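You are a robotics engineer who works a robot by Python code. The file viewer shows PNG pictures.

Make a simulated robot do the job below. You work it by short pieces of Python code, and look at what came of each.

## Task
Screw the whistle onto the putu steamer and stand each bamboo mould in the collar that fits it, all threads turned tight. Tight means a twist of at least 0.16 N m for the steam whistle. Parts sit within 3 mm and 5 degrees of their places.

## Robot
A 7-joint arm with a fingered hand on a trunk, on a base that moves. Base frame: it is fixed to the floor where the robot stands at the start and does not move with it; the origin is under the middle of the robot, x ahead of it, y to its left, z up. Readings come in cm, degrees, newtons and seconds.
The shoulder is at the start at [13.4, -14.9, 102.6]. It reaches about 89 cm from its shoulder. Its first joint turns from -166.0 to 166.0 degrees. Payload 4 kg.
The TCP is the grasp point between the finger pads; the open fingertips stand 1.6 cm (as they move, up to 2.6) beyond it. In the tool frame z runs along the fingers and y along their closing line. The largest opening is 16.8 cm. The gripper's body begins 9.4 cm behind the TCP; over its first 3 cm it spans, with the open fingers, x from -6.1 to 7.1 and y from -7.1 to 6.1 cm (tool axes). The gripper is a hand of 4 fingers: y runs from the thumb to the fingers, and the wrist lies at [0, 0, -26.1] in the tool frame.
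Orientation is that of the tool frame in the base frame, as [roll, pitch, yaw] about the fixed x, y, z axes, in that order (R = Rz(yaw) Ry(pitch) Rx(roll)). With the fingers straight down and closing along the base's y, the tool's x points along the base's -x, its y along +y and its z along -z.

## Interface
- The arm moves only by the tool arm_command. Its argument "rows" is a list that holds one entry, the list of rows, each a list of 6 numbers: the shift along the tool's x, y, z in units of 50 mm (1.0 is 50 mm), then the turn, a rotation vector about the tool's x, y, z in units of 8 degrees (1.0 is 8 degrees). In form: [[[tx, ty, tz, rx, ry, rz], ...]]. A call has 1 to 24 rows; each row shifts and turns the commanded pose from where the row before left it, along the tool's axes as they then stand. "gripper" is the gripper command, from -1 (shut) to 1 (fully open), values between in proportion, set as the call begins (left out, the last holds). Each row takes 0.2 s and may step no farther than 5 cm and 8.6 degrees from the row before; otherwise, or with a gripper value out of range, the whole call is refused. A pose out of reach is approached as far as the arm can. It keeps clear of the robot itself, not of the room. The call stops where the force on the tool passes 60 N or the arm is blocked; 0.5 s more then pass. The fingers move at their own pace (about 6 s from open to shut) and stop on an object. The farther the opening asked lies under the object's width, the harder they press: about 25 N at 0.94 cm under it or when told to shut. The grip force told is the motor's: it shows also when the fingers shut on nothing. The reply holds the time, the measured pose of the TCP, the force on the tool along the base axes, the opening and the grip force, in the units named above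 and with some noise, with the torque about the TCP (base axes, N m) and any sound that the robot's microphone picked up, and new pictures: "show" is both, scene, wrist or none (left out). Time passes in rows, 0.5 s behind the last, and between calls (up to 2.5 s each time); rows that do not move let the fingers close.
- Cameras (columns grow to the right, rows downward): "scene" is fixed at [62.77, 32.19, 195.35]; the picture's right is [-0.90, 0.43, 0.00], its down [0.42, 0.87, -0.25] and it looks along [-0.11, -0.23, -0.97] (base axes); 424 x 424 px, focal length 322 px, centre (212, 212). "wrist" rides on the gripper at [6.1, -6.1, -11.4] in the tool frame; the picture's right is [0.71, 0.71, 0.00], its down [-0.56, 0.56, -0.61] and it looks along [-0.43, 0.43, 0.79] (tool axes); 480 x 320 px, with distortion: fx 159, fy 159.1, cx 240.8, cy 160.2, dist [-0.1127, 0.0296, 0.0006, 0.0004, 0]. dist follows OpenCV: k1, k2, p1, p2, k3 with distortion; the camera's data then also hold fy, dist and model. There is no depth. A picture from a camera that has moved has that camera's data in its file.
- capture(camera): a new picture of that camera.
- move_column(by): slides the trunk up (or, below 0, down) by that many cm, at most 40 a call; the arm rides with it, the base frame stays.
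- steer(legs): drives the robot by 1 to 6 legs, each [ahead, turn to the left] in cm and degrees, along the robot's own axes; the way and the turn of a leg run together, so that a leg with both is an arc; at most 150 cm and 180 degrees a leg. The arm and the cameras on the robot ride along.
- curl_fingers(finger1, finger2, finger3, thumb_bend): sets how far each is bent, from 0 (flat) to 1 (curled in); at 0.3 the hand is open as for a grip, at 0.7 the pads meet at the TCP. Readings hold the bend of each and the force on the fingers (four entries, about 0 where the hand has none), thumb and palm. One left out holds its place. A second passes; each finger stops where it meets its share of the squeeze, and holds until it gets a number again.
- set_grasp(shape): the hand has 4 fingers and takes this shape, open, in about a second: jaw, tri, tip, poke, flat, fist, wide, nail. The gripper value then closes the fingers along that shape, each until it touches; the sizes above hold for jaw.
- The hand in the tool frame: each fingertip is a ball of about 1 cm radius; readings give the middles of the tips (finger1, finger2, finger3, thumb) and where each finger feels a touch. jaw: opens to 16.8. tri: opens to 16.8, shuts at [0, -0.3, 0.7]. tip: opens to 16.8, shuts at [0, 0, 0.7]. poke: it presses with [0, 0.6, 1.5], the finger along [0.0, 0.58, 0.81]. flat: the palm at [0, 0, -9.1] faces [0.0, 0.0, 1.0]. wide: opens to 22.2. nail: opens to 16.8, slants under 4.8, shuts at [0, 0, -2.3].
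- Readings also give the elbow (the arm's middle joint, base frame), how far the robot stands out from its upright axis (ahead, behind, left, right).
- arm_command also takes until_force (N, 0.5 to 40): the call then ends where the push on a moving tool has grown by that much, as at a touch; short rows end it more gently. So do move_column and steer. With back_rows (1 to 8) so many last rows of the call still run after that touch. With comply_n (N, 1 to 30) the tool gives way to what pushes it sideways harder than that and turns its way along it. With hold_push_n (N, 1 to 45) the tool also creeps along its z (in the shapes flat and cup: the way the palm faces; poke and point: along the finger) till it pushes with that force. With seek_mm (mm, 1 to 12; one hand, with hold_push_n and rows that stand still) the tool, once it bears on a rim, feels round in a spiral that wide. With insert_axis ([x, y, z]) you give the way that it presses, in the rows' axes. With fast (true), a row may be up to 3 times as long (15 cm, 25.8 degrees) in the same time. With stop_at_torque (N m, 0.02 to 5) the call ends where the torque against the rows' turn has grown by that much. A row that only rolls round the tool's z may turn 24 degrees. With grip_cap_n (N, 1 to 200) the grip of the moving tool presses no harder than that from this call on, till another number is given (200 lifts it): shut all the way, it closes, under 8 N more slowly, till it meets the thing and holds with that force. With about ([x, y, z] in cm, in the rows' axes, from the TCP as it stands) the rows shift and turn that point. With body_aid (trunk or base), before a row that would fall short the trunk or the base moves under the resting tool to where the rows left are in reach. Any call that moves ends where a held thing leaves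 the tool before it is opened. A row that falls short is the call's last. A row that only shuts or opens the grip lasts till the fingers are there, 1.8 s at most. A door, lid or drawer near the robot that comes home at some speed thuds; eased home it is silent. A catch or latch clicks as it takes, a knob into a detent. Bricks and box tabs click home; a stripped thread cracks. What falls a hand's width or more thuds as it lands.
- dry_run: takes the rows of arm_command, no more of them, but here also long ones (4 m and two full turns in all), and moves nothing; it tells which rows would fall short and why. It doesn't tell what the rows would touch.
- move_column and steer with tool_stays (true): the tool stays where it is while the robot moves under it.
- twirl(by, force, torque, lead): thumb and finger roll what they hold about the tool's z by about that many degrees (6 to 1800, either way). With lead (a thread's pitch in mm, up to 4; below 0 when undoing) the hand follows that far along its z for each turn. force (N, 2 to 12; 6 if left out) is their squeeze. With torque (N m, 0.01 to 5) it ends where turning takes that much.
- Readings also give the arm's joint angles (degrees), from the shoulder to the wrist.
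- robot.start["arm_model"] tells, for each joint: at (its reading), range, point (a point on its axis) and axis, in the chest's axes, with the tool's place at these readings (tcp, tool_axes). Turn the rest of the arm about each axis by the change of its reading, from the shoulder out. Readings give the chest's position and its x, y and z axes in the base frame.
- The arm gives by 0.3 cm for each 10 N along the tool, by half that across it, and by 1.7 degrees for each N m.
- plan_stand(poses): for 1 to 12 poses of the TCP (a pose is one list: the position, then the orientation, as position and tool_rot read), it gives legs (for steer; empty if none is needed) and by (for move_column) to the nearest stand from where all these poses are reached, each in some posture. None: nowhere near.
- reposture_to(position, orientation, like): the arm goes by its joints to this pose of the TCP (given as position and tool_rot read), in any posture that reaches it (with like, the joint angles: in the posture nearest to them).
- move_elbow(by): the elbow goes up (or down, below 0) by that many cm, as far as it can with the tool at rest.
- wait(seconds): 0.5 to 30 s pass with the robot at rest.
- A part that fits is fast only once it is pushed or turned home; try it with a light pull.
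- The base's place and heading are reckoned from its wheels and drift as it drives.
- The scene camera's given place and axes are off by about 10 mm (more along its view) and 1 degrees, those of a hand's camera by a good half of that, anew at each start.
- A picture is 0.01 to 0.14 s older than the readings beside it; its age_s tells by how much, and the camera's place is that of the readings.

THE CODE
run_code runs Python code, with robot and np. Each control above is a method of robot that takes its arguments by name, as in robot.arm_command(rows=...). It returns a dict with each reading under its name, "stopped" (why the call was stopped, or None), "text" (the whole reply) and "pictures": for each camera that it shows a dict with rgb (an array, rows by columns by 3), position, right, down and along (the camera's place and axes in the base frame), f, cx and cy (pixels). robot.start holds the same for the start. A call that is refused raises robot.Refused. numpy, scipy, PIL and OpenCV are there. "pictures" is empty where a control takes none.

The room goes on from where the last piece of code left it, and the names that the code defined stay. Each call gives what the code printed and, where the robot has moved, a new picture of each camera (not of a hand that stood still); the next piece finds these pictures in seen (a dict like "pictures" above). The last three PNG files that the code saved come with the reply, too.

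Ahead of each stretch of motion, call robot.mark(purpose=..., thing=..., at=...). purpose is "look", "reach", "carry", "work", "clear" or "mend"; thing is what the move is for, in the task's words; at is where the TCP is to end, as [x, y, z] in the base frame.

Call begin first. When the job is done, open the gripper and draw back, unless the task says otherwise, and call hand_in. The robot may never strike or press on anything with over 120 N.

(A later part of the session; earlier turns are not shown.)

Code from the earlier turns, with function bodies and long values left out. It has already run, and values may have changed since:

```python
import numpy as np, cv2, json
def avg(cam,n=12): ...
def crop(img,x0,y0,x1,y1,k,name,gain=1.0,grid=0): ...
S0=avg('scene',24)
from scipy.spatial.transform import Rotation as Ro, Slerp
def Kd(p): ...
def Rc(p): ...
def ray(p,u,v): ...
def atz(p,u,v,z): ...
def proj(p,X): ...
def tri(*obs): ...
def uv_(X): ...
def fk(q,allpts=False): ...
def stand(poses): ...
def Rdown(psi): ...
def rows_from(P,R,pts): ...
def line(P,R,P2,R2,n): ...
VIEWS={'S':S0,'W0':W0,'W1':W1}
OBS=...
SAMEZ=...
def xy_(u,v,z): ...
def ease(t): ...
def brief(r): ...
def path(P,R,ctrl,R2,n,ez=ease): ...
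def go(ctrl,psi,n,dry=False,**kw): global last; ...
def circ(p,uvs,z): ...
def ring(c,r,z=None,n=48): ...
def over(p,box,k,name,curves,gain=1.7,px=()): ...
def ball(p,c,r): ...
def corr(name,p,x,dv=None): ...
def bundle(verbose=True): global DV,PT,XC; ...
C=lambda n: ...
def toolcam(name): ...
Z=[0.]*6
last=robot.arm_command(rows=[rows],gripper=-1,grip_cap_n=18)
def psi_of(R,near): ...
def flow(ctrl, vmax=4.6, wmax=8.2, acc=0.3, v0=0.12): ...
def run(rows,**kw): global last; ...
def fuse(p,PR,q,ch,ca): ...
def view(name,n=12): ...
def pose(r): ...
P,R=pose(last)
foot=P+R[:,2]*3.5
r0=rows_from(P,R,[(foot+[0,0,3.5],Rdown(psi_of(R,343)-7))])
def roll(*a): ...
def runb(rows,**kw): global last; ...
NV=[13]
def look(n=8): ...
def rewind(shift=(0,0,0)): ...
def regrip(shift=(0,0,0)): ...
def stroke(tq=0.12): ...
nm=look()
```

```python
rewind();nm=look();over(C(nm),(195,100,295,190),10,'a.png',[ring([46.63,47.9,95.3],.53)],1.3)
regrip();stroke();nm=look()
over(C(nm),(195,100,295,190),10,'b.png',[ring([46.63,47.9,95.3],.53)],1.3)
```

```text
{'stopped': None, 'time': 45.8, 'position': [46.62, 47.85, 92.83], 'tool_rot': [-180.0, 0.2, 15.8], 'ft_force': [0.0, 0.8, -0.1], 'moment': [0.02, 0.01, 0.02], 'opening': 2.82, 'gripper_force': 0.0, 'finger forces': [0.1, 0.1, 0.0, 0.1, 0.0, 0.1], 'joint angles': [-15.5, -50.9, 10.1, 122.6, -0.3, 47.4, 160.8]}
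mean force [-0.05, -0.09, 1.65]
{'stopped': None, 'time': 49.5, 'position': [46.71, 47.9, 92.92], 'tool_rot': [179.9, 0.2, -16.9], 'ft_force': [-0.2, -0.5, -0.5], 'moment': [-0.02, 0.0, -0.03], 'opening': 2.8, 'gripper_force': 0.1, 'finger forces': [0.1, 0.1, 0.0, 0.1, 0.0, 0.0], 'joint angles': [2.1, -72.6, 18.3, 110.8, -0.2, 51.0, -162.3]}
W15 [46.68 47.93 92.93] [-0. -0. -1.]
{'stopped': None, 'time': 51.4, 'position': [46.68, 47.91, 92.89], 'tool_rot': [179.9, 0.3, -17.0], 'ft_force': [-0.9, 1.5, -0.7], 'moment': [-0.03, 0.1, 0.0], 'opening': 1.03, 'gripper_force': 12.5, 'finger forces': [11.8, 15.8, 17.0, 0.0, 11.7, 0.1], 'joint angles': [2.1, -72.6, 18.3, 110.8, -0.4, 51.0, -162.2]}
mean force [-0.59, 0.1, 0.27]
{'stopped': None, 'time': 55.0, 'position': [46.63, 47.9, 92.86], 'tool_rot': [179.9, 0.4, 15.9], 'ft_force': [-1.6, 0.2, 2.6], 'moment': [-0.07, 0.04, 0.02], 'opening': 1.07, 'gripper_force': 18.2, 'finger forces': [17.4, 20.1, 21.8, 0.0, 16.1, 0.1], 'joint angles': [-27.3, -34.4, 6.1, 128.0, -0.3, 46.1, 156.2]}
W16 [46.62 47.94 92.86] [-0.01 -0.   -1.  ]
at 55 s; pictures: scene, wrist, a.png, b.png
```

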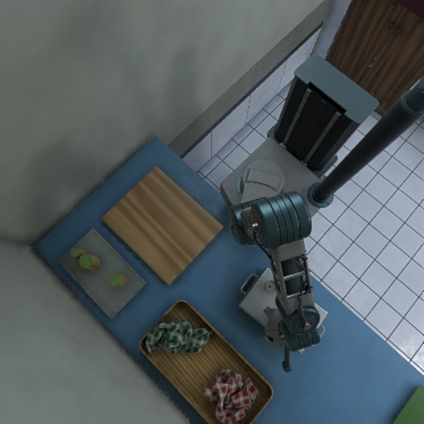

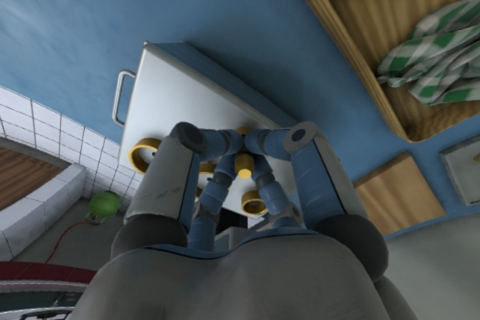

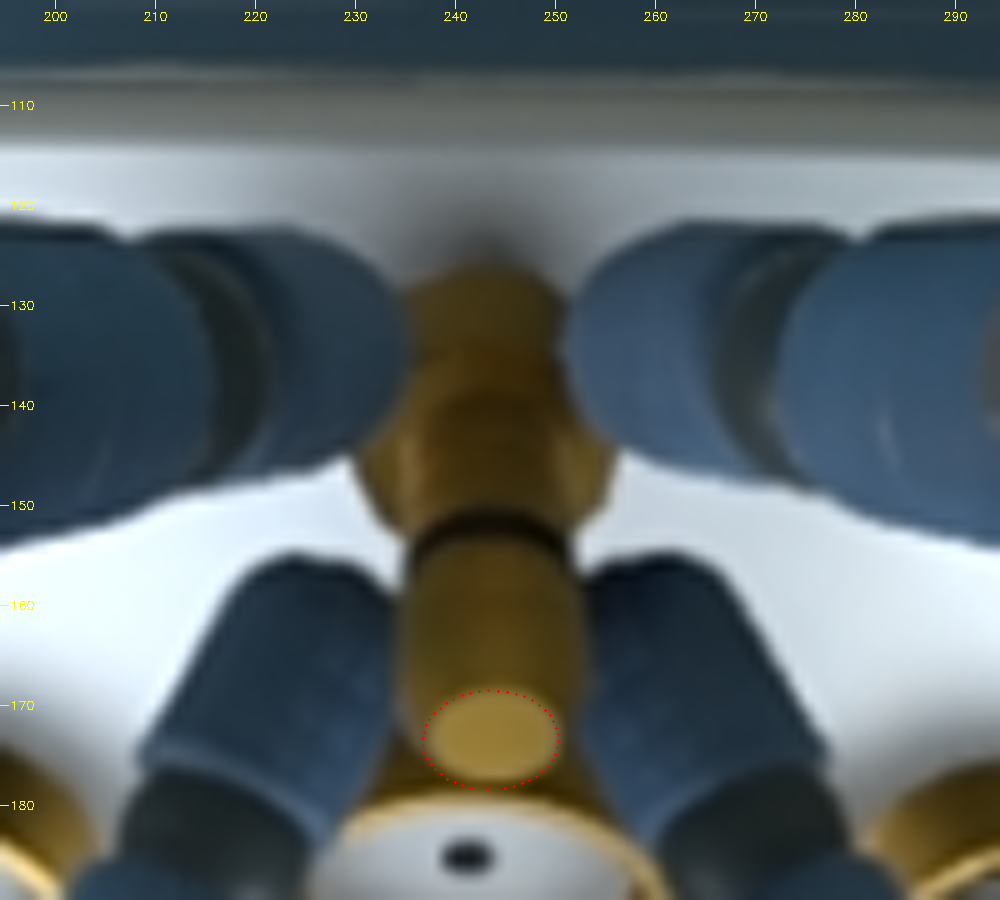

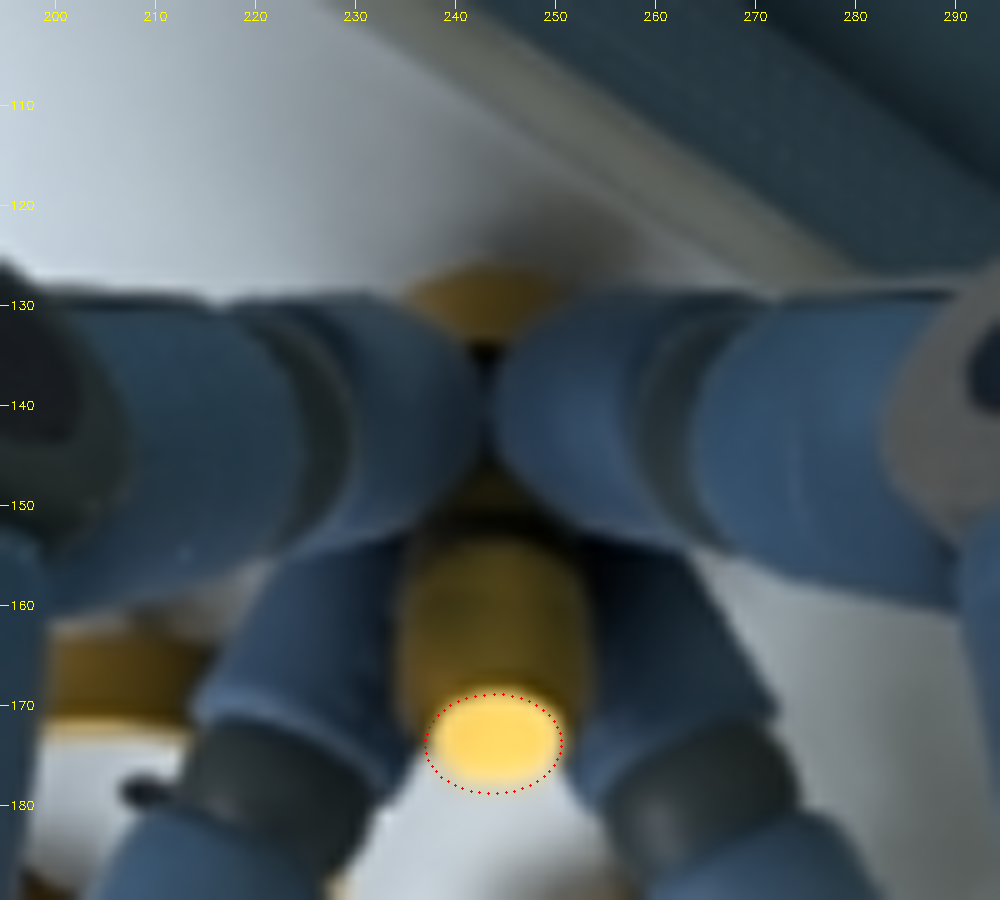

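```python
for i in range(2):
    rewind((0,0,.25 if i==0 else .08))
    regrip();stroke();nm=look()
    over(C(nm),(195,100,295,190),10,'ab'[i]+'.png',[ring([46.63,47.9,95.3],.53)],1.3)
    if last['stopped']: break
print(last['text'])
```

```text
{'stopped': None, 'time': 56.2, 'position': [46.6, 47.81, 92.62], 'tool_rot': [179.9, 0.1, 16.1], 'ft_force': [0.3, 0.2, -0.1], 'moment': [-0.02, 0.01, 0.0], 'opening': 2.81, 'gripper_force': 0.0, 'finger forces': [0.1, 0.1, 0.1, 0.0, 0.0, 0.0], 'joint angles': [-27.3, -34.5, 6.2, 128.2, -0.2, 45.8, 155.9]}
mean force [-0.57, -0.05, 1.46]
{'stopped': None, 'time': 59.9, 'position': [46.6, 47.74, 92.81], 'tool_rot': [180.0, -0.2, -16.8], 'ft_force': [0.3, -0.2, -0.4], 'moment': [-0.01, -0.01, -0.05], 'opening': 2.79, 'gripper_force': 0.2, 'finger forces': [0.0, 0.0, 0.0, 0.1, 0.0, 0.1], 'joint angles': [-1.5, -68.8, 16.5, 113.5, 0.2, 50.0, -162.9]}
{'stopped': None, 'time': 61.8, 'position': [46.63, 47.74, 92.77], 'tool_rot': [180.0, -0.1, -17.1], 'ft_force': [-1.3, 0.0, 0.5], 'moment': [-0.02, 0.0, 0.01], 'opening': 1.27, 'gripper_force': 12.5, 'finger forces': [10.2, 11.8, 11.5, 0.1, 10.6, 0.1], 'joint angles': [-1.5, -68.7, 16.6, 113.5, 0.1, 50.0, -162.8]}
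mean force [-0.27, -0.24, 0.1]
{'stopped': None, 'time': 65.4, 'position': [46.62, 47.72, 92.61], 'tool_rot': [179.9, 0.2, 16.0], 'ft_force': [0.7, 0.7, 2.4], 'moment': [-0.05, -0.04, 0.06], 'opening': 1.39, 'gripper_force': 17.4, 'finger forces': [16.9, 17.3, 17.2, 0.0, 15.8, 0.1], 'joint angles': [-34.4, -23.6, 4.4, 130.5, -0.3, 45.3, 152.4]}
W17 [46.67 47.87 92.62] [-0. -0. -1.]
{'stopped': None, 'time': 66.4, 'position': [46.71, 47.86, 92.6], 'tool_rot': [179.9, 0.2, 15.9], 'ft_force': [0.0, -0.8, 0.0], 'moment': [0.01, -0.01, 0.0], 'opening': 2.76, 'gripper_force': 0.1, 'finger forces': [0.0, 0.0, 0.1, 0.0, 0.1, 0.0], 'joint angles': [-34.5, -23.6, 4.5, 130.6, -0.3, 45.1, 152.4]}
mean force [0.14, 0.12, 1.79]
{'stopped': None, 'time': 70.2, 'position': [46.63, 47.81, 92.68], 'tool_rot': [180.0, 0.1, -16.9], 'ft_force': [0.2, -0.7, -0.2], 'moment': [-0.02, -0.02, -0.02], 'opening': 2.76, 'gripper_force': 0.1, 'finger forces': [0.0, 0.0, 0.0, 0.0, 0.0, 0.0], 'joint angles': [-3.6, -66.2, 15.7, 115.4, 0.1, 48.9, -163.2]}
{'stopped': None, 'time': 72.2, 'position': [46.61, 47.86, 92.67], 'tool_rot': [-179.9, 0.1, -17.0], 'ft_force': [-1.0, 2.5, 0.2], 'moment': [0.04, 0.06, 0.04], 'opening': 1.3, 'gripper_force': 18.1, 'finger forces': [14.3, 16.0, 16.5, 0.0, 19.8, 0.0], 'joint angles': [-3.6, -66.2, 15.7, 115.4, 0.0, 48.8, -163.1]}
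mean force [-0.03, 0.92, 0.3]
{'stopped': 'stopped in row 9: the torque grew by the amount asked; the commanded pose is now the measured one', 'time': 74.5, 'position': [46.86, 47.78, 92.59], 'tool_rot': [179.9, 0.3, -173.0], 'ft_force': [0.5, -1.2, 0.9], 'moment': [0.03, 0.01, -0.06], 'opening': 1.27, 'gripper_force': 17.9, 'finger forces': [16.2, 18.8, 15.4, 0.0, 15.1, 0.1], 'joint angles': [-16.4, -50.1, 9.8, 123.7, 0.3, 46.3, -10.7]}
W18 [46.76 47.81 92.54] [ 0.  0. -1.]
time: 74.5
position: [46.86, 47.78, 92.59]
tool_rot: [179.9, 0.3, -173.0]
ft_force: [0.5, -1.2, 0.9]
moment: [0.03, 0.01, -0.06]
opening: 1.27
gripper_force: 17.9
shape: jaw
bend: [0.68, 0.68, 0.68, 0.67]
finger forces: [16.2, 18.8, 15.4, 0.0, 15.1, 0.1]
fingertips: [[1.51, 0.04, 0.58], [0.01, 1.48, 0.6], [-1.39, 0.02, 0.63], [-0.07, -1.38, 0.57]]
touch: [[0.99, 0.15, 0.58], [-0.03, 0.88, 0.68], [-0.65, -0.03, 0.62], [0.08, -0.64, 0.61]]
joint angles: [-16.4, -50.1, 9.8, 123.7, 0.3, 46.3, -10.7]
elbow: [45.33, 24.16, 135.43]
joints allow a turn about the tool's z of: [200.0, -160.0]
trunk travel left (down, up): [-58.9, 0.1]
robot x, y, heading: [25.42, 4.41, 19.9]
stands out: [41.2, 25.5, 40.1, 26.7]
chest position: [25.76, 4.63, 110.54]
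chest axes: [[0.9391, 0.3438, 0.0], [-0.3438, 0.9391, -0.0001], [-0.0001, 0.0001, 1.0]]
stopped in row 9: the torque grew by the amount asked; the commanded pose is now the measured one
at 75 s; pictures: scene, wrist, a.png, b.png
```

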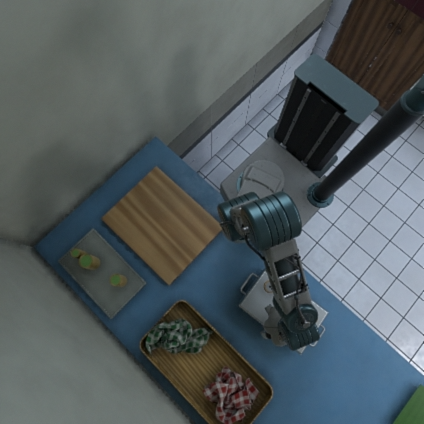

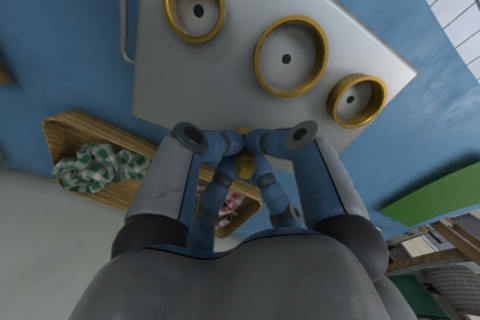

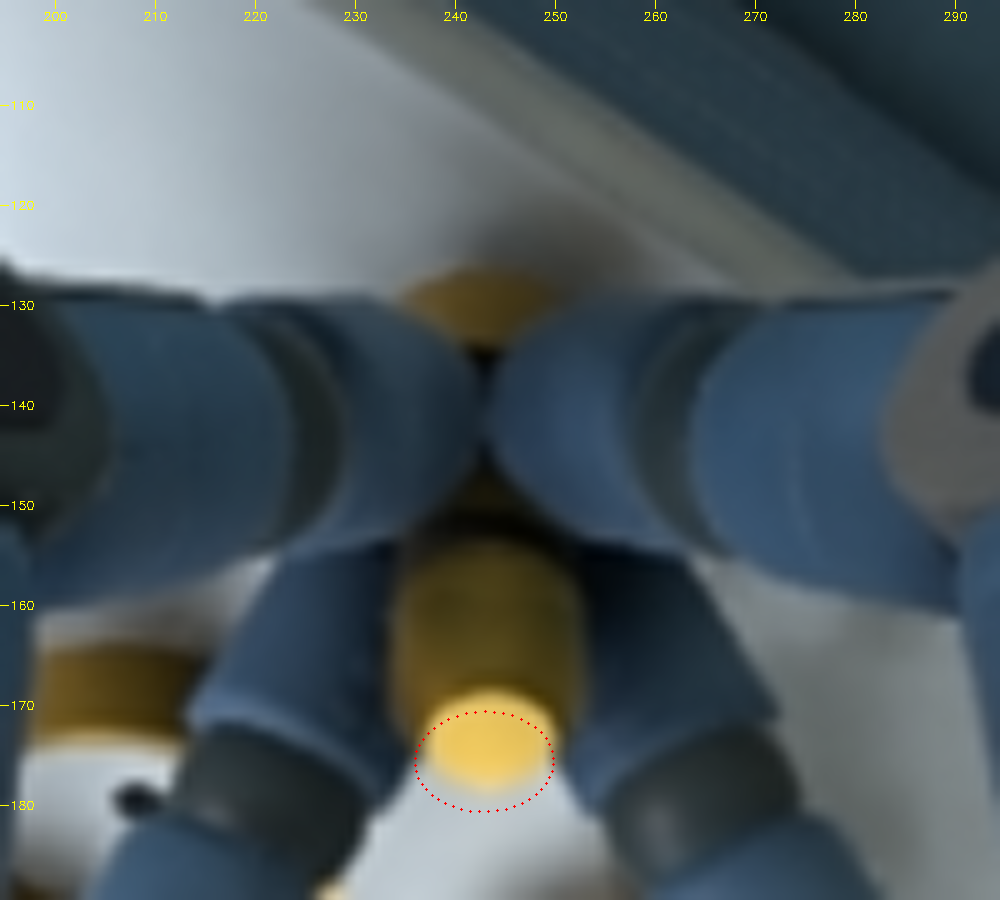

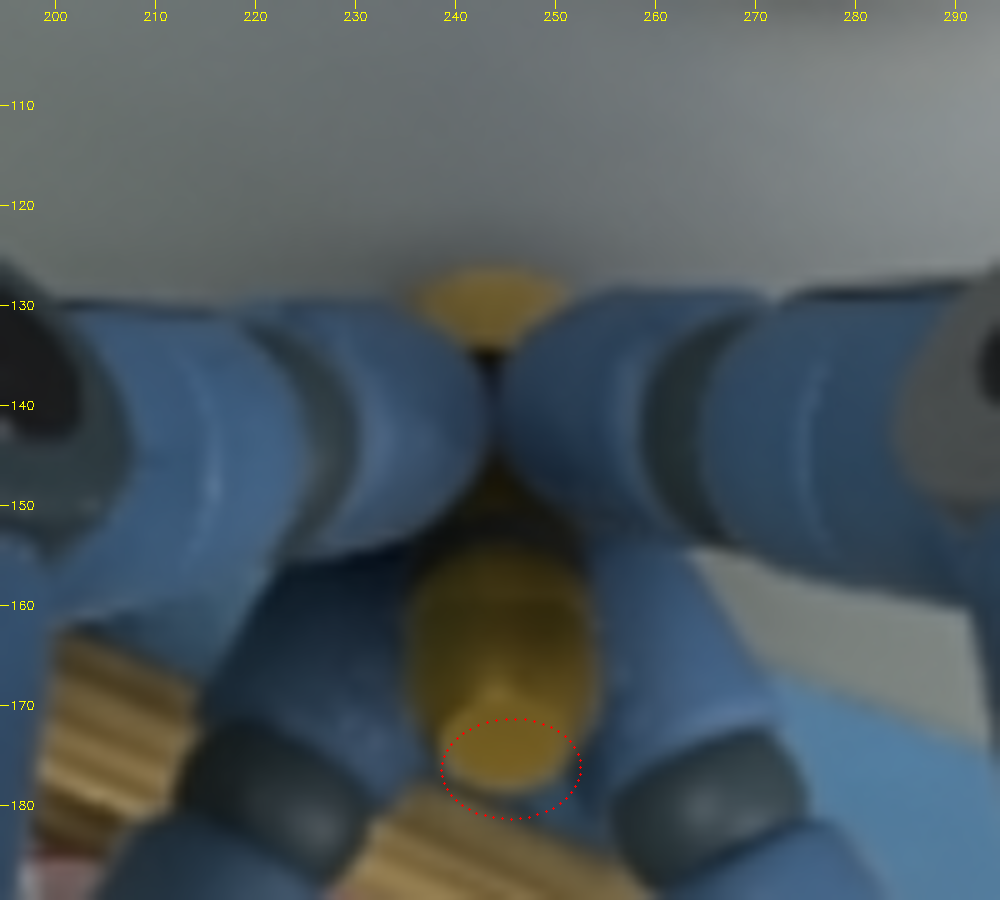

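```python
runb(roll(*[1.5]*6),stop_at_torque=0.28)
print(last['text'])
```

```text
{'stopped': None, 'time': 76.3, 'position': [46.85, 47.75, 92.6], 'tool_rot': [179.8, 0.5, 178.3], 'ft_force': [0.3, -0.8, 0.1], 'moment': [-0.01, -0.02, 0.23], 'opening': 1.23, 'gripper_force': 18.1, 'finger forces': [18.7, 18.3, 15.2, 0.0, 15.4, 0.0], 'joint angles': [-17.3, -48.9, 9.3, 124.4, 0.5, 46.0, -2.2]}
time: 76.3
position: [46.85, 47.75, 92.6]
tool_rot: [179.8, 0.5, 178.3]
ft_force: [0.3, -0.8, 0.1]
moment: [-0.01, -0.02, 0.23]
opening: 1.23
gripper_force: 18.1
shape: jaw
bend: [0.68, 0.67, 0.68, 0.67]
finger forces: [18.7, 18.3, 15.2, 0.0, 15.4, 0.0]
fingertips: [[1.51, 0.04, 0.58], [0.01, 1.48, 0.6], [-1.39, 0.02, 0.63], [-0.07, -1.38, 0.57]]
touch: [[0.93, 0.08, 0.59], [0.07, 0.95, 0.64], [-0.65, 0.15, 0.64], [0.11, -0.68, 0.59]]
joint angles: [-17.3, -48.9, 9.3, 124.4, 0.5, 46.0, -2.2]
elbow: [44.95, 24.55, 135.62]
joints allow a turn about the tool's z of: [190.0, -170.0]
trunk travel left (down, up): [-58.9, 0.1]
robot x, y, heading: [25.42, 4.41, 19.9]
stands out: [41.0, 25.5, 39.9, 26.7]
chest position: [25.77, 4.63, 110.54]
chest axes: [[0.939, 0.3438, 0.0], [-0.3438, 0.939, -0.0001], [0.0, 0.0001, 1.0]]
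at 76 s; pictures: scene, wrist
```

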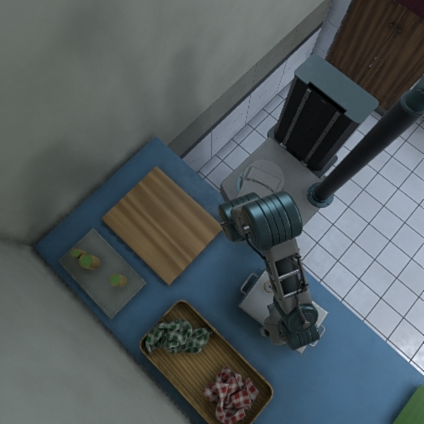

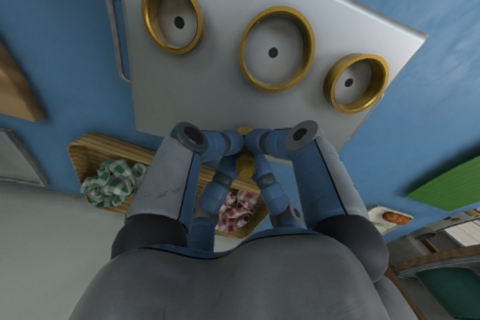

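```python
last=robot.wait(seconds=0.5);brief(last)
nm=look(12)
cur=[ring(PT['csm'],1.9),ring(PT['cmid'],2.3),ring(PT['cbig'],2.7),PT['hbig'],PT['hsm'],PT['sb'],PT['sd']]
over(C(nm),(125,0,285,145),8,'a.png',cur,1.4);over(C(nm),(270,0,440,145),8,'b.png',cur,1.4);over(C('W18'),(120,0,430,145),5,'c.png',cur,1.4)
```

```text
{'stopped': None, 'time': 76.8, 'position': [46.85, 47.75, 92.6], 'tool_rot': [179.8, 0.5, 178.2], 'ft_force': [-0.5, -1.4, 0.6], 'moment': [-0.01, -0.01, 0.22], 'opening': 1.23, 'gripper_force': 18.0, 'finger forces': [18.7, 18.3, 15.2, 0.0, 15.4, 0.0], 'joint angles': [-17.3, -48.9, 9.2, 124.4, 0.5, 46.0, -2.1]}
W19 [46.81 47.79 92.55] [ 0.01  0.   -1.  ]
at 77 s; pictures: scene, wrist, a.png, b.png, c.png
```

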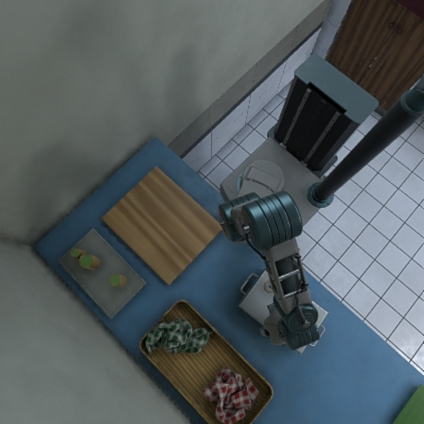

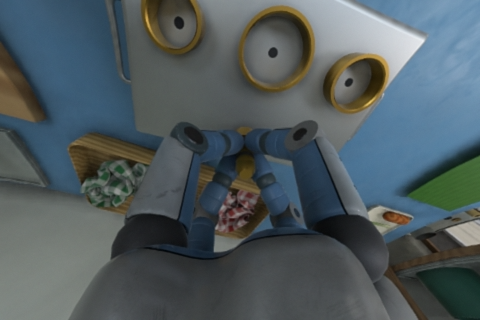

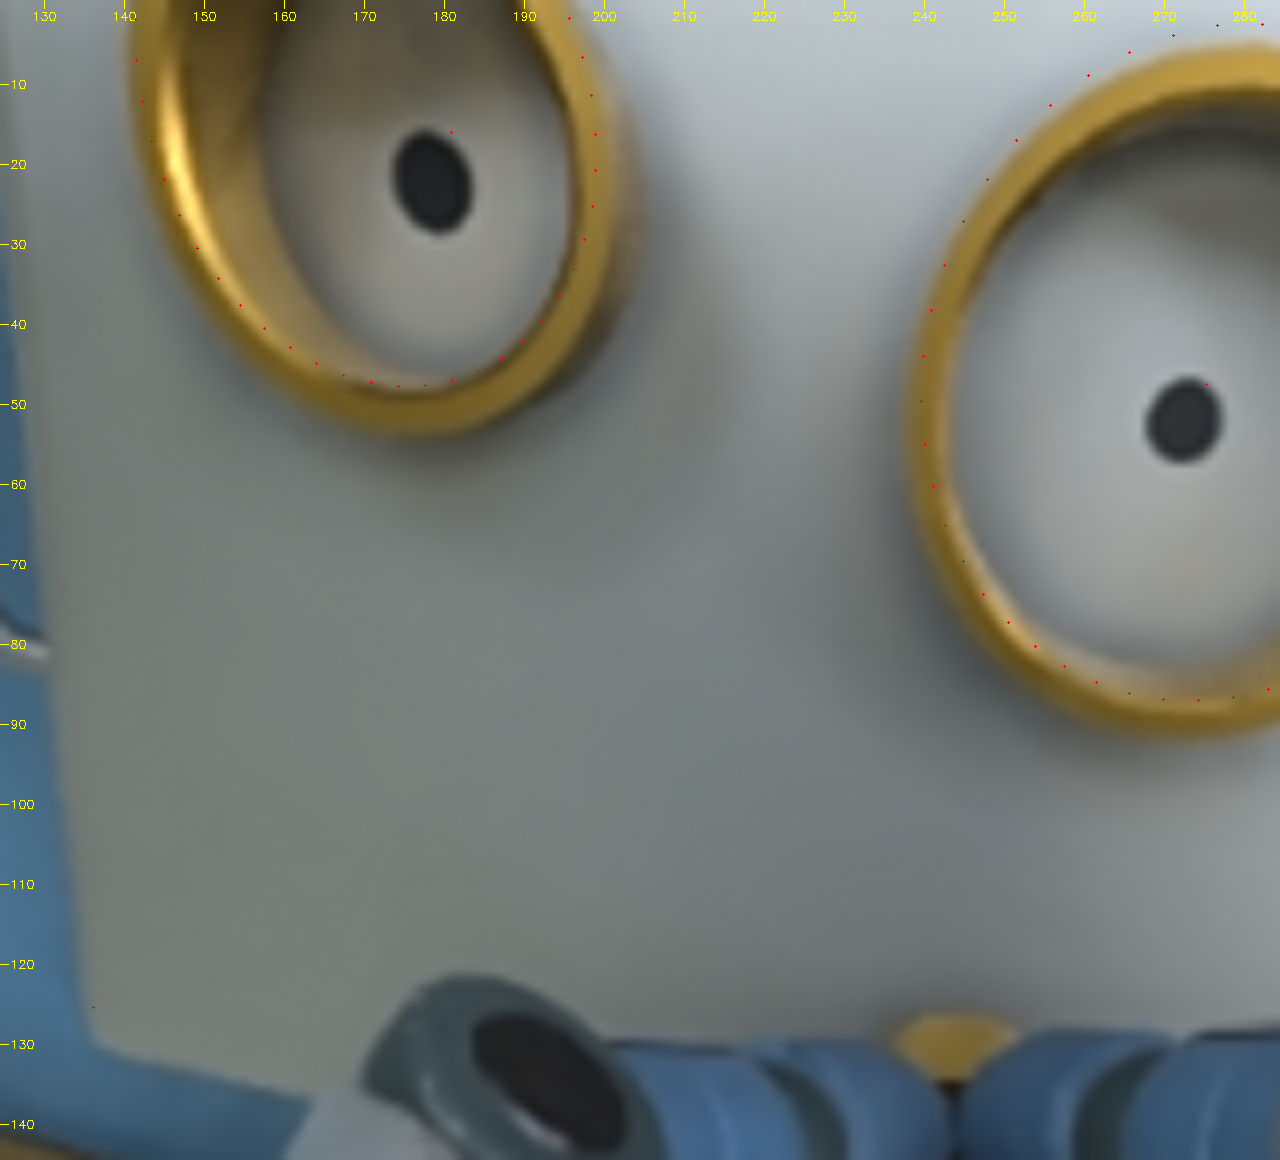

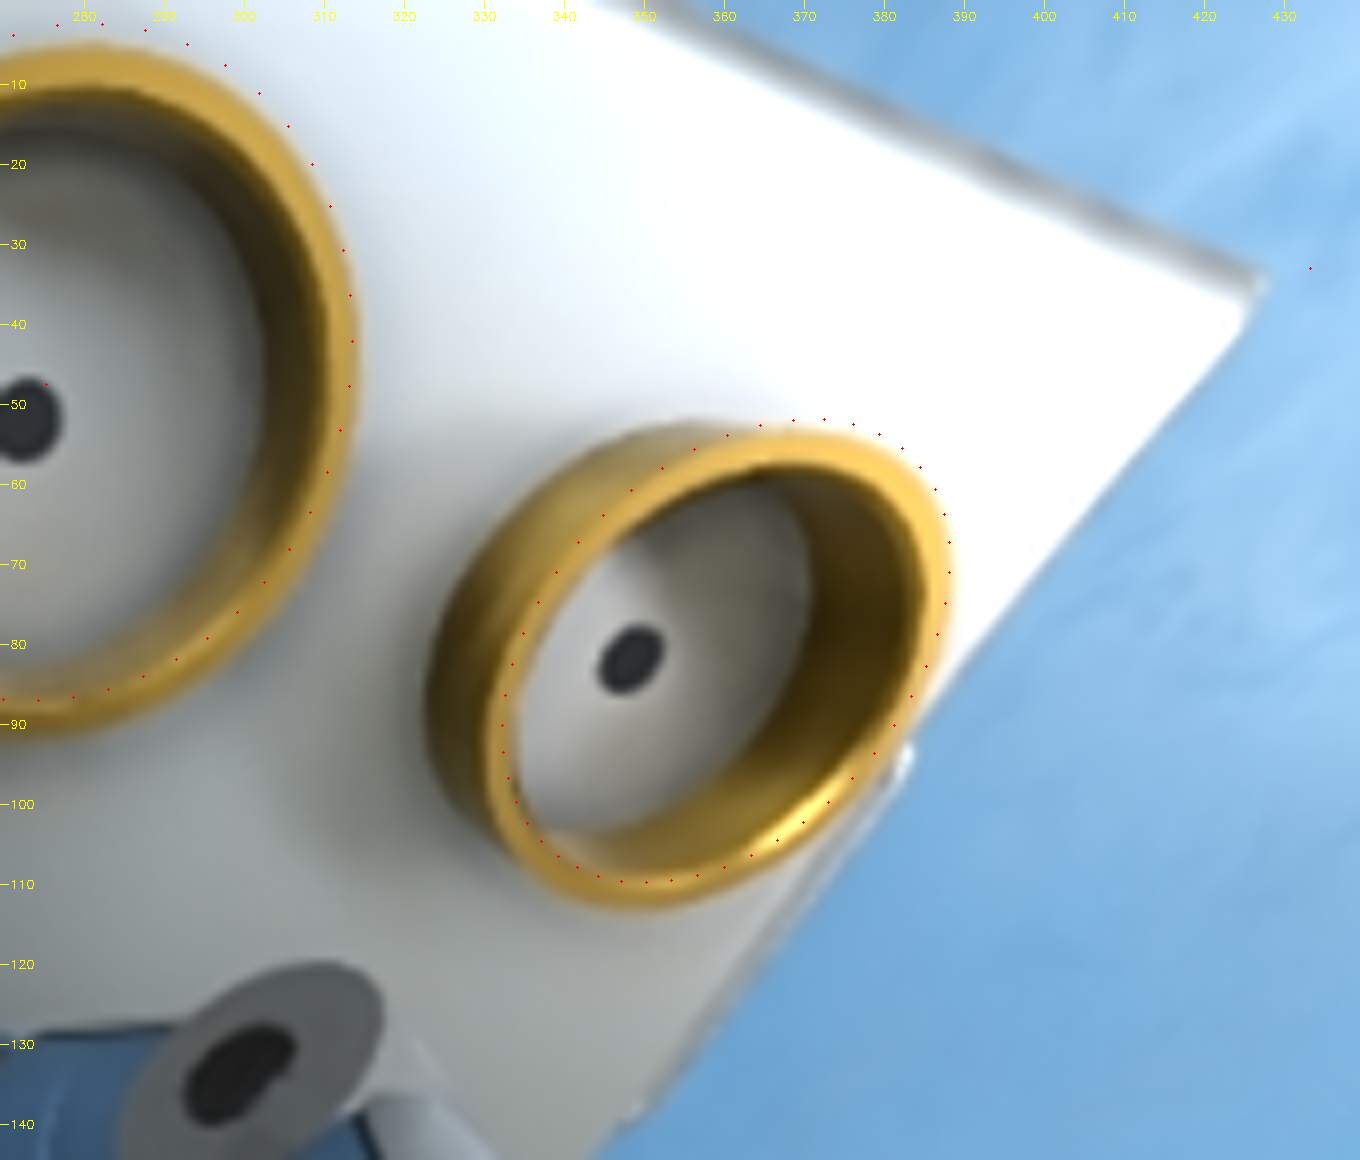

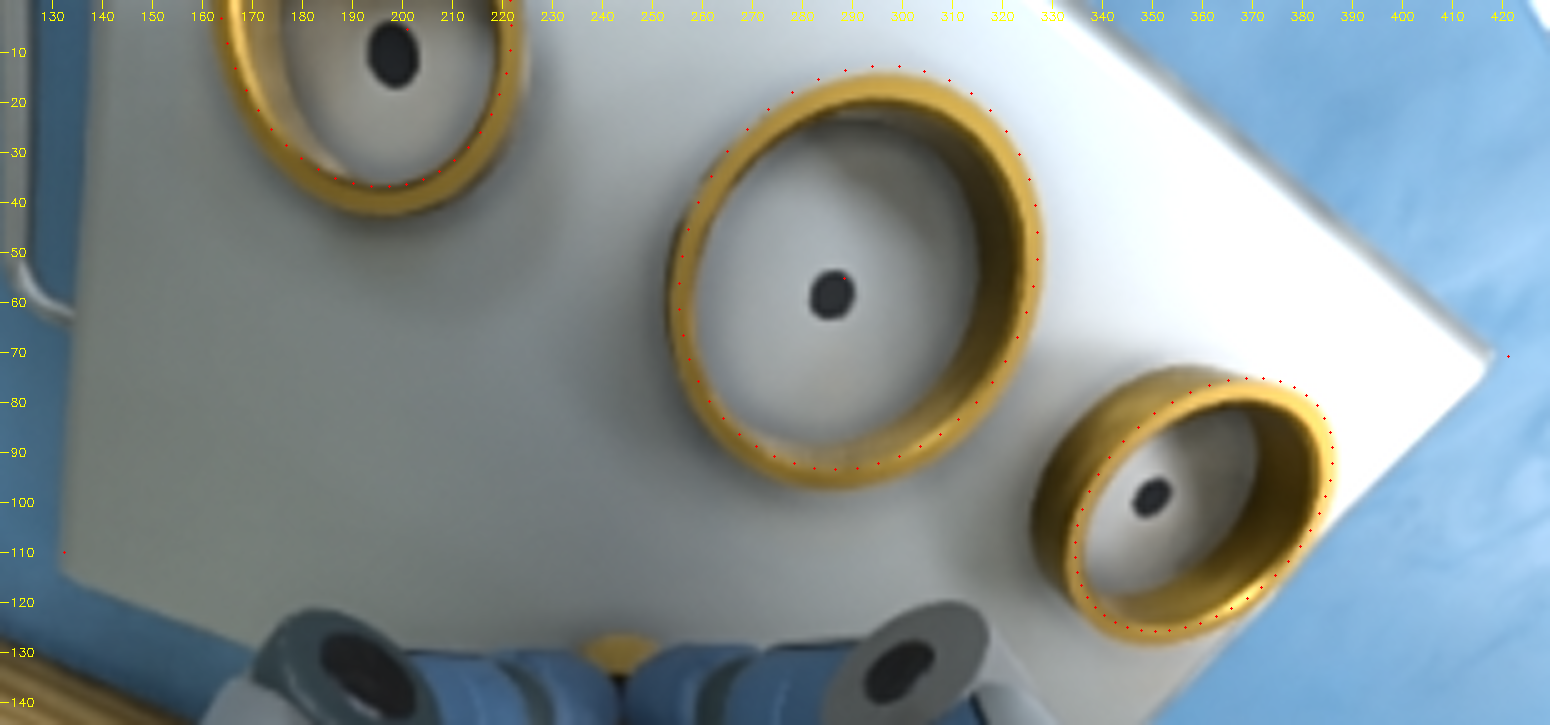

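```python
def dark(v,uv,r):
    g=VIEWS[v]['rgb'].mean(2);x,y=int(round(uv[0])),int(round(uv[1]));y0=max(0,y-r);a=g[y0:y+r+1,x-r:x+r+1]
    lo,hi=a.min(),np.percentile(a,70);wt=np.clip((hi-.25*(hi-lo)-a)/(.5*(hi-lo)),0,1);Y,X=np.mgrid[y0:y+r+1,x-r:x+r+1]
    wt*=np.hypot(X-uv[0],Y-uv[1])<=r
    return ((wt*X).sum()/wt.sum(),(wt*Y).sum()/wt.sum())
OBS['hsm'].update(W19=dark('W19',(178.5,22),9),W18=dark('W18',(198,10.3),9))
OBS['hbig'].update(W19=dark('W19',(272.3,52),8),W18=dark('W18',(286,58.4),8),W13=dark('W13',(241.8,183.4),4),W15=dark('W15',(241.3,185.3),4),W11=dark('W11',(241.5,182.8),4),W14=(209.4,177.6),W17=(208.1,179.4))
OBS['hmid']=dict(S=(308.5,316),W19=dark('W19',(348.3,82),7),W18=dark('W18',(350,99),7))
cc={}
for n,pts in dict(csm=[(140.3,10),(145,30),(160,48.5),(176.5,54),(195,44.5),(201.2,22),(197,2)],cbig=[(237.8,52),(250,19),(281,4.7),(305.5,18),(314.7,44),(305,73.5),(273.5,92),(248,79.5)],cmid=[(330,92),(349,113.5),(372,104),(388.8,73),(369,52.8),(384,59.5),(341,67)]).items():
    c,rr,e=circ(C('W19'),pts,90.45);print(n,c,rr,e);OBS[n]['W19']=tuple(proj(C('W19'),c)[0])
OBS['sb']['W19']=(425,37.5)
for n in('sd','sc'):OBS[n].pop('W8',None)
SAMEZ[3]=['hsm','hbig','hmid'];SAMEZ.append(['sa','sb','sc','sd'])
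OBS['whtop2']={'W17':(243.2,173.4),'W18':(244.9,174.0)}
bundle()
for n,pts in dict(csm=[(145.5,8),(176.5,48.3),(195.8,23),(190,0)],cbig=[(242.5,52),(281,10.3),(310.3,44),(273.5,87.8)],cmid=[(333.5,92),(349,110),(385,74),(368,57.5)]).items():
    print(n,'inner',circ(C('W19'),pts,PT[n][2]))
```

```text
csm [42.98 37.42 90.45] 2.056037500051975 [-0.01  0.01 -0.    0.    0.   -0.02  0.02]
cbig [39.48 44.17 90.45] 2.8183016479353875 [ 0.    0.03 -0.   -0.03  0.02 -0.01  0.04 -0.04]
cmid [36.   50.94 90.45] 2.445425947629914 [-0.02 -0.01  0.03  0.01  0.01 -0.05  0.03]
[ 1.52 -0.14 -1.39  0.51 -0.15 -0.3  -0.27  0.19 -0.08  0.1   0.09  0.04  0.06 -0.16  0.51]
[0.62 0.47 0.22 0.24 0.29 0.1  0.04 0.06 0.08 0.11 0.11 0.1  0.17 0.22 0.19]
{'W0': array([ 0.  , -0.  ,  0.03,  0.05,  0.04,  0.07]), 'W1': array([-0.02,  0.02,  0.02,  0.03, -0.03,  0.01]), 'W2': array([-0.01, -0.03, -0.04, -0.04, -0.05,  0.01]), 'W3': array([ 0.02,  0.  , -0.02,  0.04,  0.02,  0.05]), 'W4': array([-0.  ,  0.01,  0.03,  0.04,  0.03, -0.07]), 'W7': array([ 0.01,  0.04, -0.01,  0.13, -0.03, -0.01]), 'W8': array([ 0.04,  0.01, -0.03,  0.03, -0.04, -0.06]), 'W11': array([ 0.  ,  0.01, -0.01,  0.01, -0.01, -0.01]), 'W13': array([ 0.01,  0.  , -0.01,  0.01, -0.01,  0.  ]), 'W14': array([ 0.01, -0.01,  0.  , -0.01,  0.  ,  0.01]), 'W15': array([-0.  , -0.01,  0.01, -0.01,  0.01,  0.  ]), 'W17': array([ 0.01, -0.02,  0.01, -0.01,  0.  ,  0.02]), 'W18': array([-0.01, -0.01,  0.  , -0.01,  0.  , -0.  ]), 'W19': array([-0.05, -0.02,  0.02,  0.02,  0.08, -0.01])}
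tool W2 [-1.12  1.03]
tool W2 [-0.96 -0.6 ]
tool W2 [ 0.97 -0.85]
tool W2 [1.43 1.3 ]
tool W4 [-1.    1.24]
tool W4 [-0.38 -0.31]
tool W4 [ 0.36 -0.27]
tool W4 [1.42 1.73]
tool W7 [-0.53  0.73]
bigtop [91.04  3.94 86.26] [ 86.4  -28.95] {'W0': (-0.1, 0.0), 'W1': (0.1, 0.3), 'W2': (-0.1, -0.1), 'S': (-0.1, 0.1)}
midtop [88.26 13.43 86.26] [ 87.21 -19.09] {'W0': (-0.3, 0.2), 'W1': (-0.0, 0.3), 'W2': (-0.0, -0.0), 'W3': (-0.0, -0.1), 'S': (0.1, 0.1)}
whtop [98.37  7.98 84.71] [ 94.69 -27.8 ] {'W0': (-0.0, -0.5), 'W1': (-0.0, -0.4), 'W2': (0.1, 0.2), 'W3': (-0.3, 0.2), 'W4': (0.3, 0.0), 'S': (0.1, -0.1)}
t3 [80.39 17.8  79.22] [ 81.43 -12.19] {'W0': (-0.1, 0.2), 'W1': (0.2, 0.5), 'W2': (-0.4, -0.2), 'W4': (0.2, 0.2), 'S': (0.1, -0.0)}
t0 [90.79 -9.11 79.24] [ 81.49 -41.04] {'W1': (-0.6, -0.3), 'W2': (0.3, -0.2), 'S': (-0.1, 0.4)}
t2 [96.13 24.03 79.24] [ 98.36 -12.02] {'W1': (0.4, 0.2), 'W4': (-0.1, -0.1), 'S': (-0.1, -0.1)}
b3 [73.23 22.13 79.8 ] [76.3  -5.58] {'W0': (0.3, -0.4), 'W1': (0.1, -0.0), 'W4': (-0.0, 0.2), 'W8': (0.0, 0.0), 'S': (-0.2, -0.1)}
b0 [ 86.66 -11.17  79.8 ] [ 76.9  -41.48] {'W1': (0.4, -0.1), 'S': (-0.4, -0.0)}
b1 [ 59.8  -22.06  79.78] [ 47.92 -42.03] {'W0': (0.0, 0.6), 'W8': (-0.2, 0.3), 'S': (-0.2, -0.3)}
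b2 [46.64 11.37 79.81] [47.61 -6.1 ] {'W0': (0.6, -0.2), 'W7': (-0.2, -0.2), 'W8': (-0.2, -0.1), 'S': (-0.6, -0.2)}
tab0 [ 54.88 -35.09  77.62] [ 38.66 -52.42] {'W0': (-0.4, -0.0), 'W8': (0.2, -0.2), 'S': (0.8, 0.2)}
sa [40.55 31.59 88.7 ] [49.18 14.96] {'W1': (0.0, -0.2), 'S': (-0.0, 0.1)}
sb [29.87 52.37 88.68] [46.65 38.19] {'W0': (0.1, 0.2), 'W1': (-0.1, -0.4), 'W19': (0.2, 0.1), 'S': (-0.7, -0.0)}
sc [43.44 59.3  88.7 ] [61.81 39.8 ] {'W1': (0.1, -0.3), 'S': (-0.0, 0.1)}
csm [42.87 37.34 90.46] [53.4 19.5] {'W1': (-0.0, 0.2), 'W8': (-0.0, -0.2), 'W19': (-0.0, -0.0), 'S': (0.2, -0.2)}
cbig [39.37 44.13 90.45] [52.57 27.09] {'W1': (-0.2, 0.3), 'W7': (-0.1, 0.1), 'W19': (-0.1, -0.0), 'S': (0.4, -0.2)}
cmid [35.9  50.93 90.47] [51.77 34.68] {'W1': (-0.0, 0.2), 'W8': (-0.0, -0.0), 'W19': (-0.2, -0.1), 'S': (0.6, 0.0)}
stub [46.63 47.84 90.34] [60.68 27.95] {'W1': (0.3, -0.1), 'W8': (0.2, -0.2), 'S': (0.2, -0.0)}
smtop [97.45 -0.86 86.28] [ 90.67 -35.73] {'W3': (0.3, 0.5), 'W4': (-0.1, -0.6), 'S': (0.3, 0.4)}
tab1 [113.5  -12.06  77.85] [101.64 -51.93] {'W3': (0.1, -0.2), 'W4': (-0.1, 0.3), 'S': (0.1, -0.6)}
big2 [95.18  3.25 86.27] [ 90.02 -31.08] {'W3': (-0.1, -0.4), 'W4': (-0.2, 0.4)}
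t1 [106.6   -2.95  79.24] [ 98.46 -40.95] {'W4': (0.1, -0.1), 'S': (-0.2, 0.1)}
hbig [39.38 44.15 88.99] [52.58 27.1 ] {'W7': (0.1, 0.1), 'W11': (-0.1, -0.1), 'W13': (0.0, -0.1), 'W14': (0.1, 0.1), 'W15': (0.0, 0.1), 'W17': (0.1, 0.1), 'W18': (0.1, 0.0), 'W19': (0.1, -0.0), 'S': (-0.1, 0.1)}
hsm [42.85 37.37 89.  ] [53.39 19.53] {'W7': (-0.1, -0.0), 'W18': (-0.0, -0.0), 'W19': (0.1, -0.0), 'S': (-0.2, 0.0)}
sd [54.04 38.48 88.7 ] [64.24 16.56] {'W7': (-0.0, -0.1), 'S': (0.1, -0.0)}
hmid [35.88 50.91 89.  ] [51.74 34.67] {'W18': (-0.0, -0.0), 'W19': (0.0, -0.0), 'S': (-0.0, 0.1)}
whtop2 [46.66 47.86 95.02] [60.71 27.96] {'W17': (-0.0, -0.0), 'W18': (-0.0, 0.0)}
csm inner (array([42.85, 37.32, 90.46]), np.float64(1.7141921680479446), array([-0.01,  0.02, -0.03,  0.03]))
cbig inner (array([39.34, 44.15, 90.45]), np.float64(2.525887703666898), array([-0.01,  0.01, -0.01,  0.01]))
cmid inner (array([35.86, 50.95, 90.47]), np.float64(2.1414858447629377), array([ 0.01, -0.01,  0.01, -0.01]))
at 77 s; pictures: none, as the robot has not moved
```

```python
P,R=pose(last)
robot.mark(purpose="clear",thing="steam whistle",at=[P[0],P[1],99.0])
runb([Z],gripper=-0.68);assert last['opening']>2.2
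M=PT['midtop'][:2]
rows,pts=flow([[46.7,47.85,96,178],[46.7,47.85,102,178],[70,28,100,170],[*M,97,163],[*M,89.5,163]])
print(len(rows),np.array([p for p,r in pts]))
d=robot.dry_run(rows=[rows])['text'];print(d)
if d.startswith('every') and len(rows)<=24:
    robot.mark(purpose="reach",thing="middle bamboo mould",at=[*M,84.4])
    runb(rows,gripper=-0.33);nm=look()
    over(C(nm),(120,30,360,210),5,'a.png',[ring(PT['midtop'],2),ring(PT['midtop'],2,78.77),ring(PT['big2'],2.4),ring(PT['smtop'],1.6)],1.6)
    S4=avg('scene',12);crop(np.hstack([S0['rgb'][258:363,230:335],S4['rgb'][258:363,230:335]]),0,0,210,105,7,'b.png',1.4)
```

```text
{'stopped': None, 'time': 77.8, 'position': [46.86, 47.77, 92.6], 'tool_rot': [179.7, 0.3, 177.7], 'ft_force': [0.3, 0.6, 0.1], 'moment': [0.0, 0.0, -0.03], 'opening': 2.93, 'gripper_force': 0.0, 'finger forces': [0.1, 0.0, 0.1, 0.0, 0.0, 0.0], 'joint angles': [-17.4, -48.9, 9.3, 124.4, 0.5, 46.0, -1.7]}
mean force [0.17, -0.65, 0.14]
18 [[ 46.84  47.78  93.14]
 [ 46.76  47.82  95.05]
 [ 46.7   47.85  98.32]
 [ 49.02  45.87 100.88]
 [ 52.47  42.94 101.24]
 [ 55.92  39.99 101.17]
 [ 59.37  37.05 100.91]
 [ 62.83  34.13 100.59]
 [ 66.3   31.22 100.23]
 [ 69.78  28.32  99.83]
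 [ 73.27  25.45  99.38]
 [ 76.77  22.61  98.87]
 [ 80.28  19.79  98.28]
 [ 83.7   17.06  97.1 ]
 [ 86.68  14.68  94.7 ]
 [ 87.98  13.65  91.92]
 [ 88.24  13.44  90.04]
 [ 88.26  13.43  89.5 ]]
every row is in reach
fingertips at the last pose, as now bent (base frame): [[85.9, 14.1, 88.9], [88.8, 15.6, 88.9], [90.3, 12.8, 88.9], [87.4, 11.2, 88.9]]
{'stopped': None, 'time': 81.7, 'position': [88.02, 13.34, 89.51], 'tool_rot': [-179.9, -0.3, 162.9], 'ft_force': [-0.1, 1.0, 0.9], 'moment': [-0.02, -0.04, -0.02], 'opening': 5.88, 'gripper_force': 0.0, 'finger forces': [0.0, 0.1, 0.0, 0.0, 0.0, 0.0], 'joint angles': [28.2, -20.8, 31.6, 97.5, 0.0, 51.0, -60.3]}
W20 [88.03 13.39 89.55] [-0. -0. -1.]
at 82 s; pictures: scene, wrist, a.png, b.png
```

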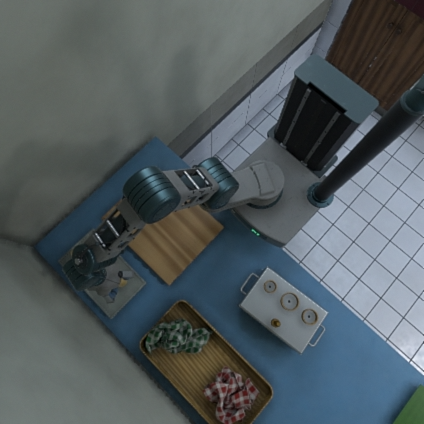

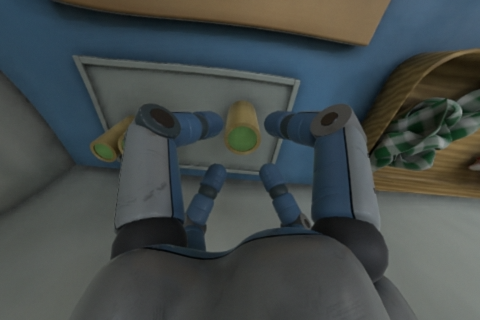

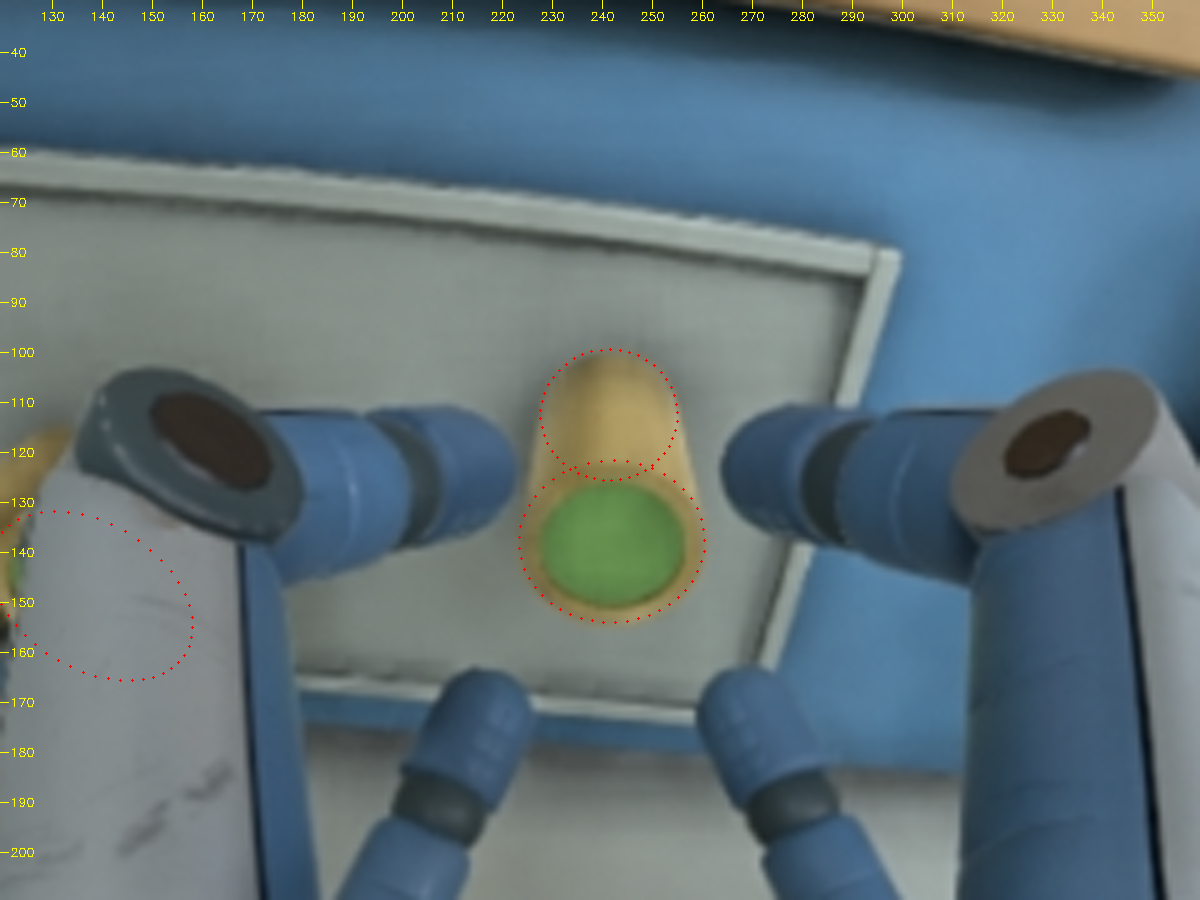

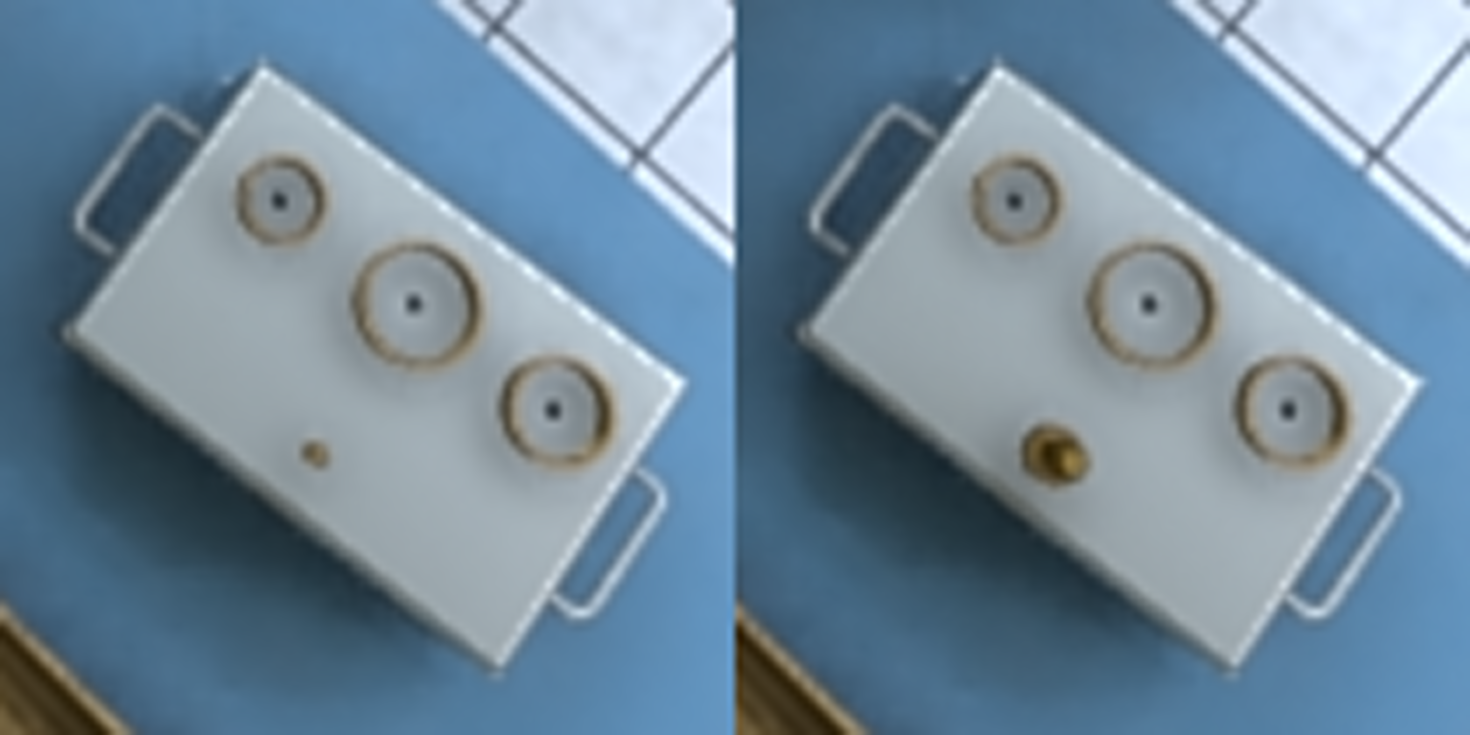

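```python
rows,pts=flow([[*M,88.3,163],[*M,84.4,163]],vmax=1.2)
runb(rows,until_force=5);nm=look()
over(C(nm),(180,90,305,200),9,'a.png',[ring(PT['midtop'],2),ring(PT['midtop'],2,78.77)],1.8)
```

```text
{'stopped': None, 'time': 84.4, 'position': [88.46, 13.57, 84.38], 'tool_rot': [-179.9, -0.2, 162.9], 'ft_force': [0.0, 0.1, 0.3], 'moment': [-0.03, -0.03, -0.02], 'opening': 5.88, 'gripper_force': 0.1, 'finger forces': [0.0, 0.0, 0.0, 0.0, 0.1, 0.1], 'joint angles': [27.9, -20.5, 38.8, 97.6, 0.1, 43.8, -60.3]}
W21 [88.39 13.48 84.38] [-0. -0. -1.]
at 84 s; pictures: scene, wrist, a.png
```

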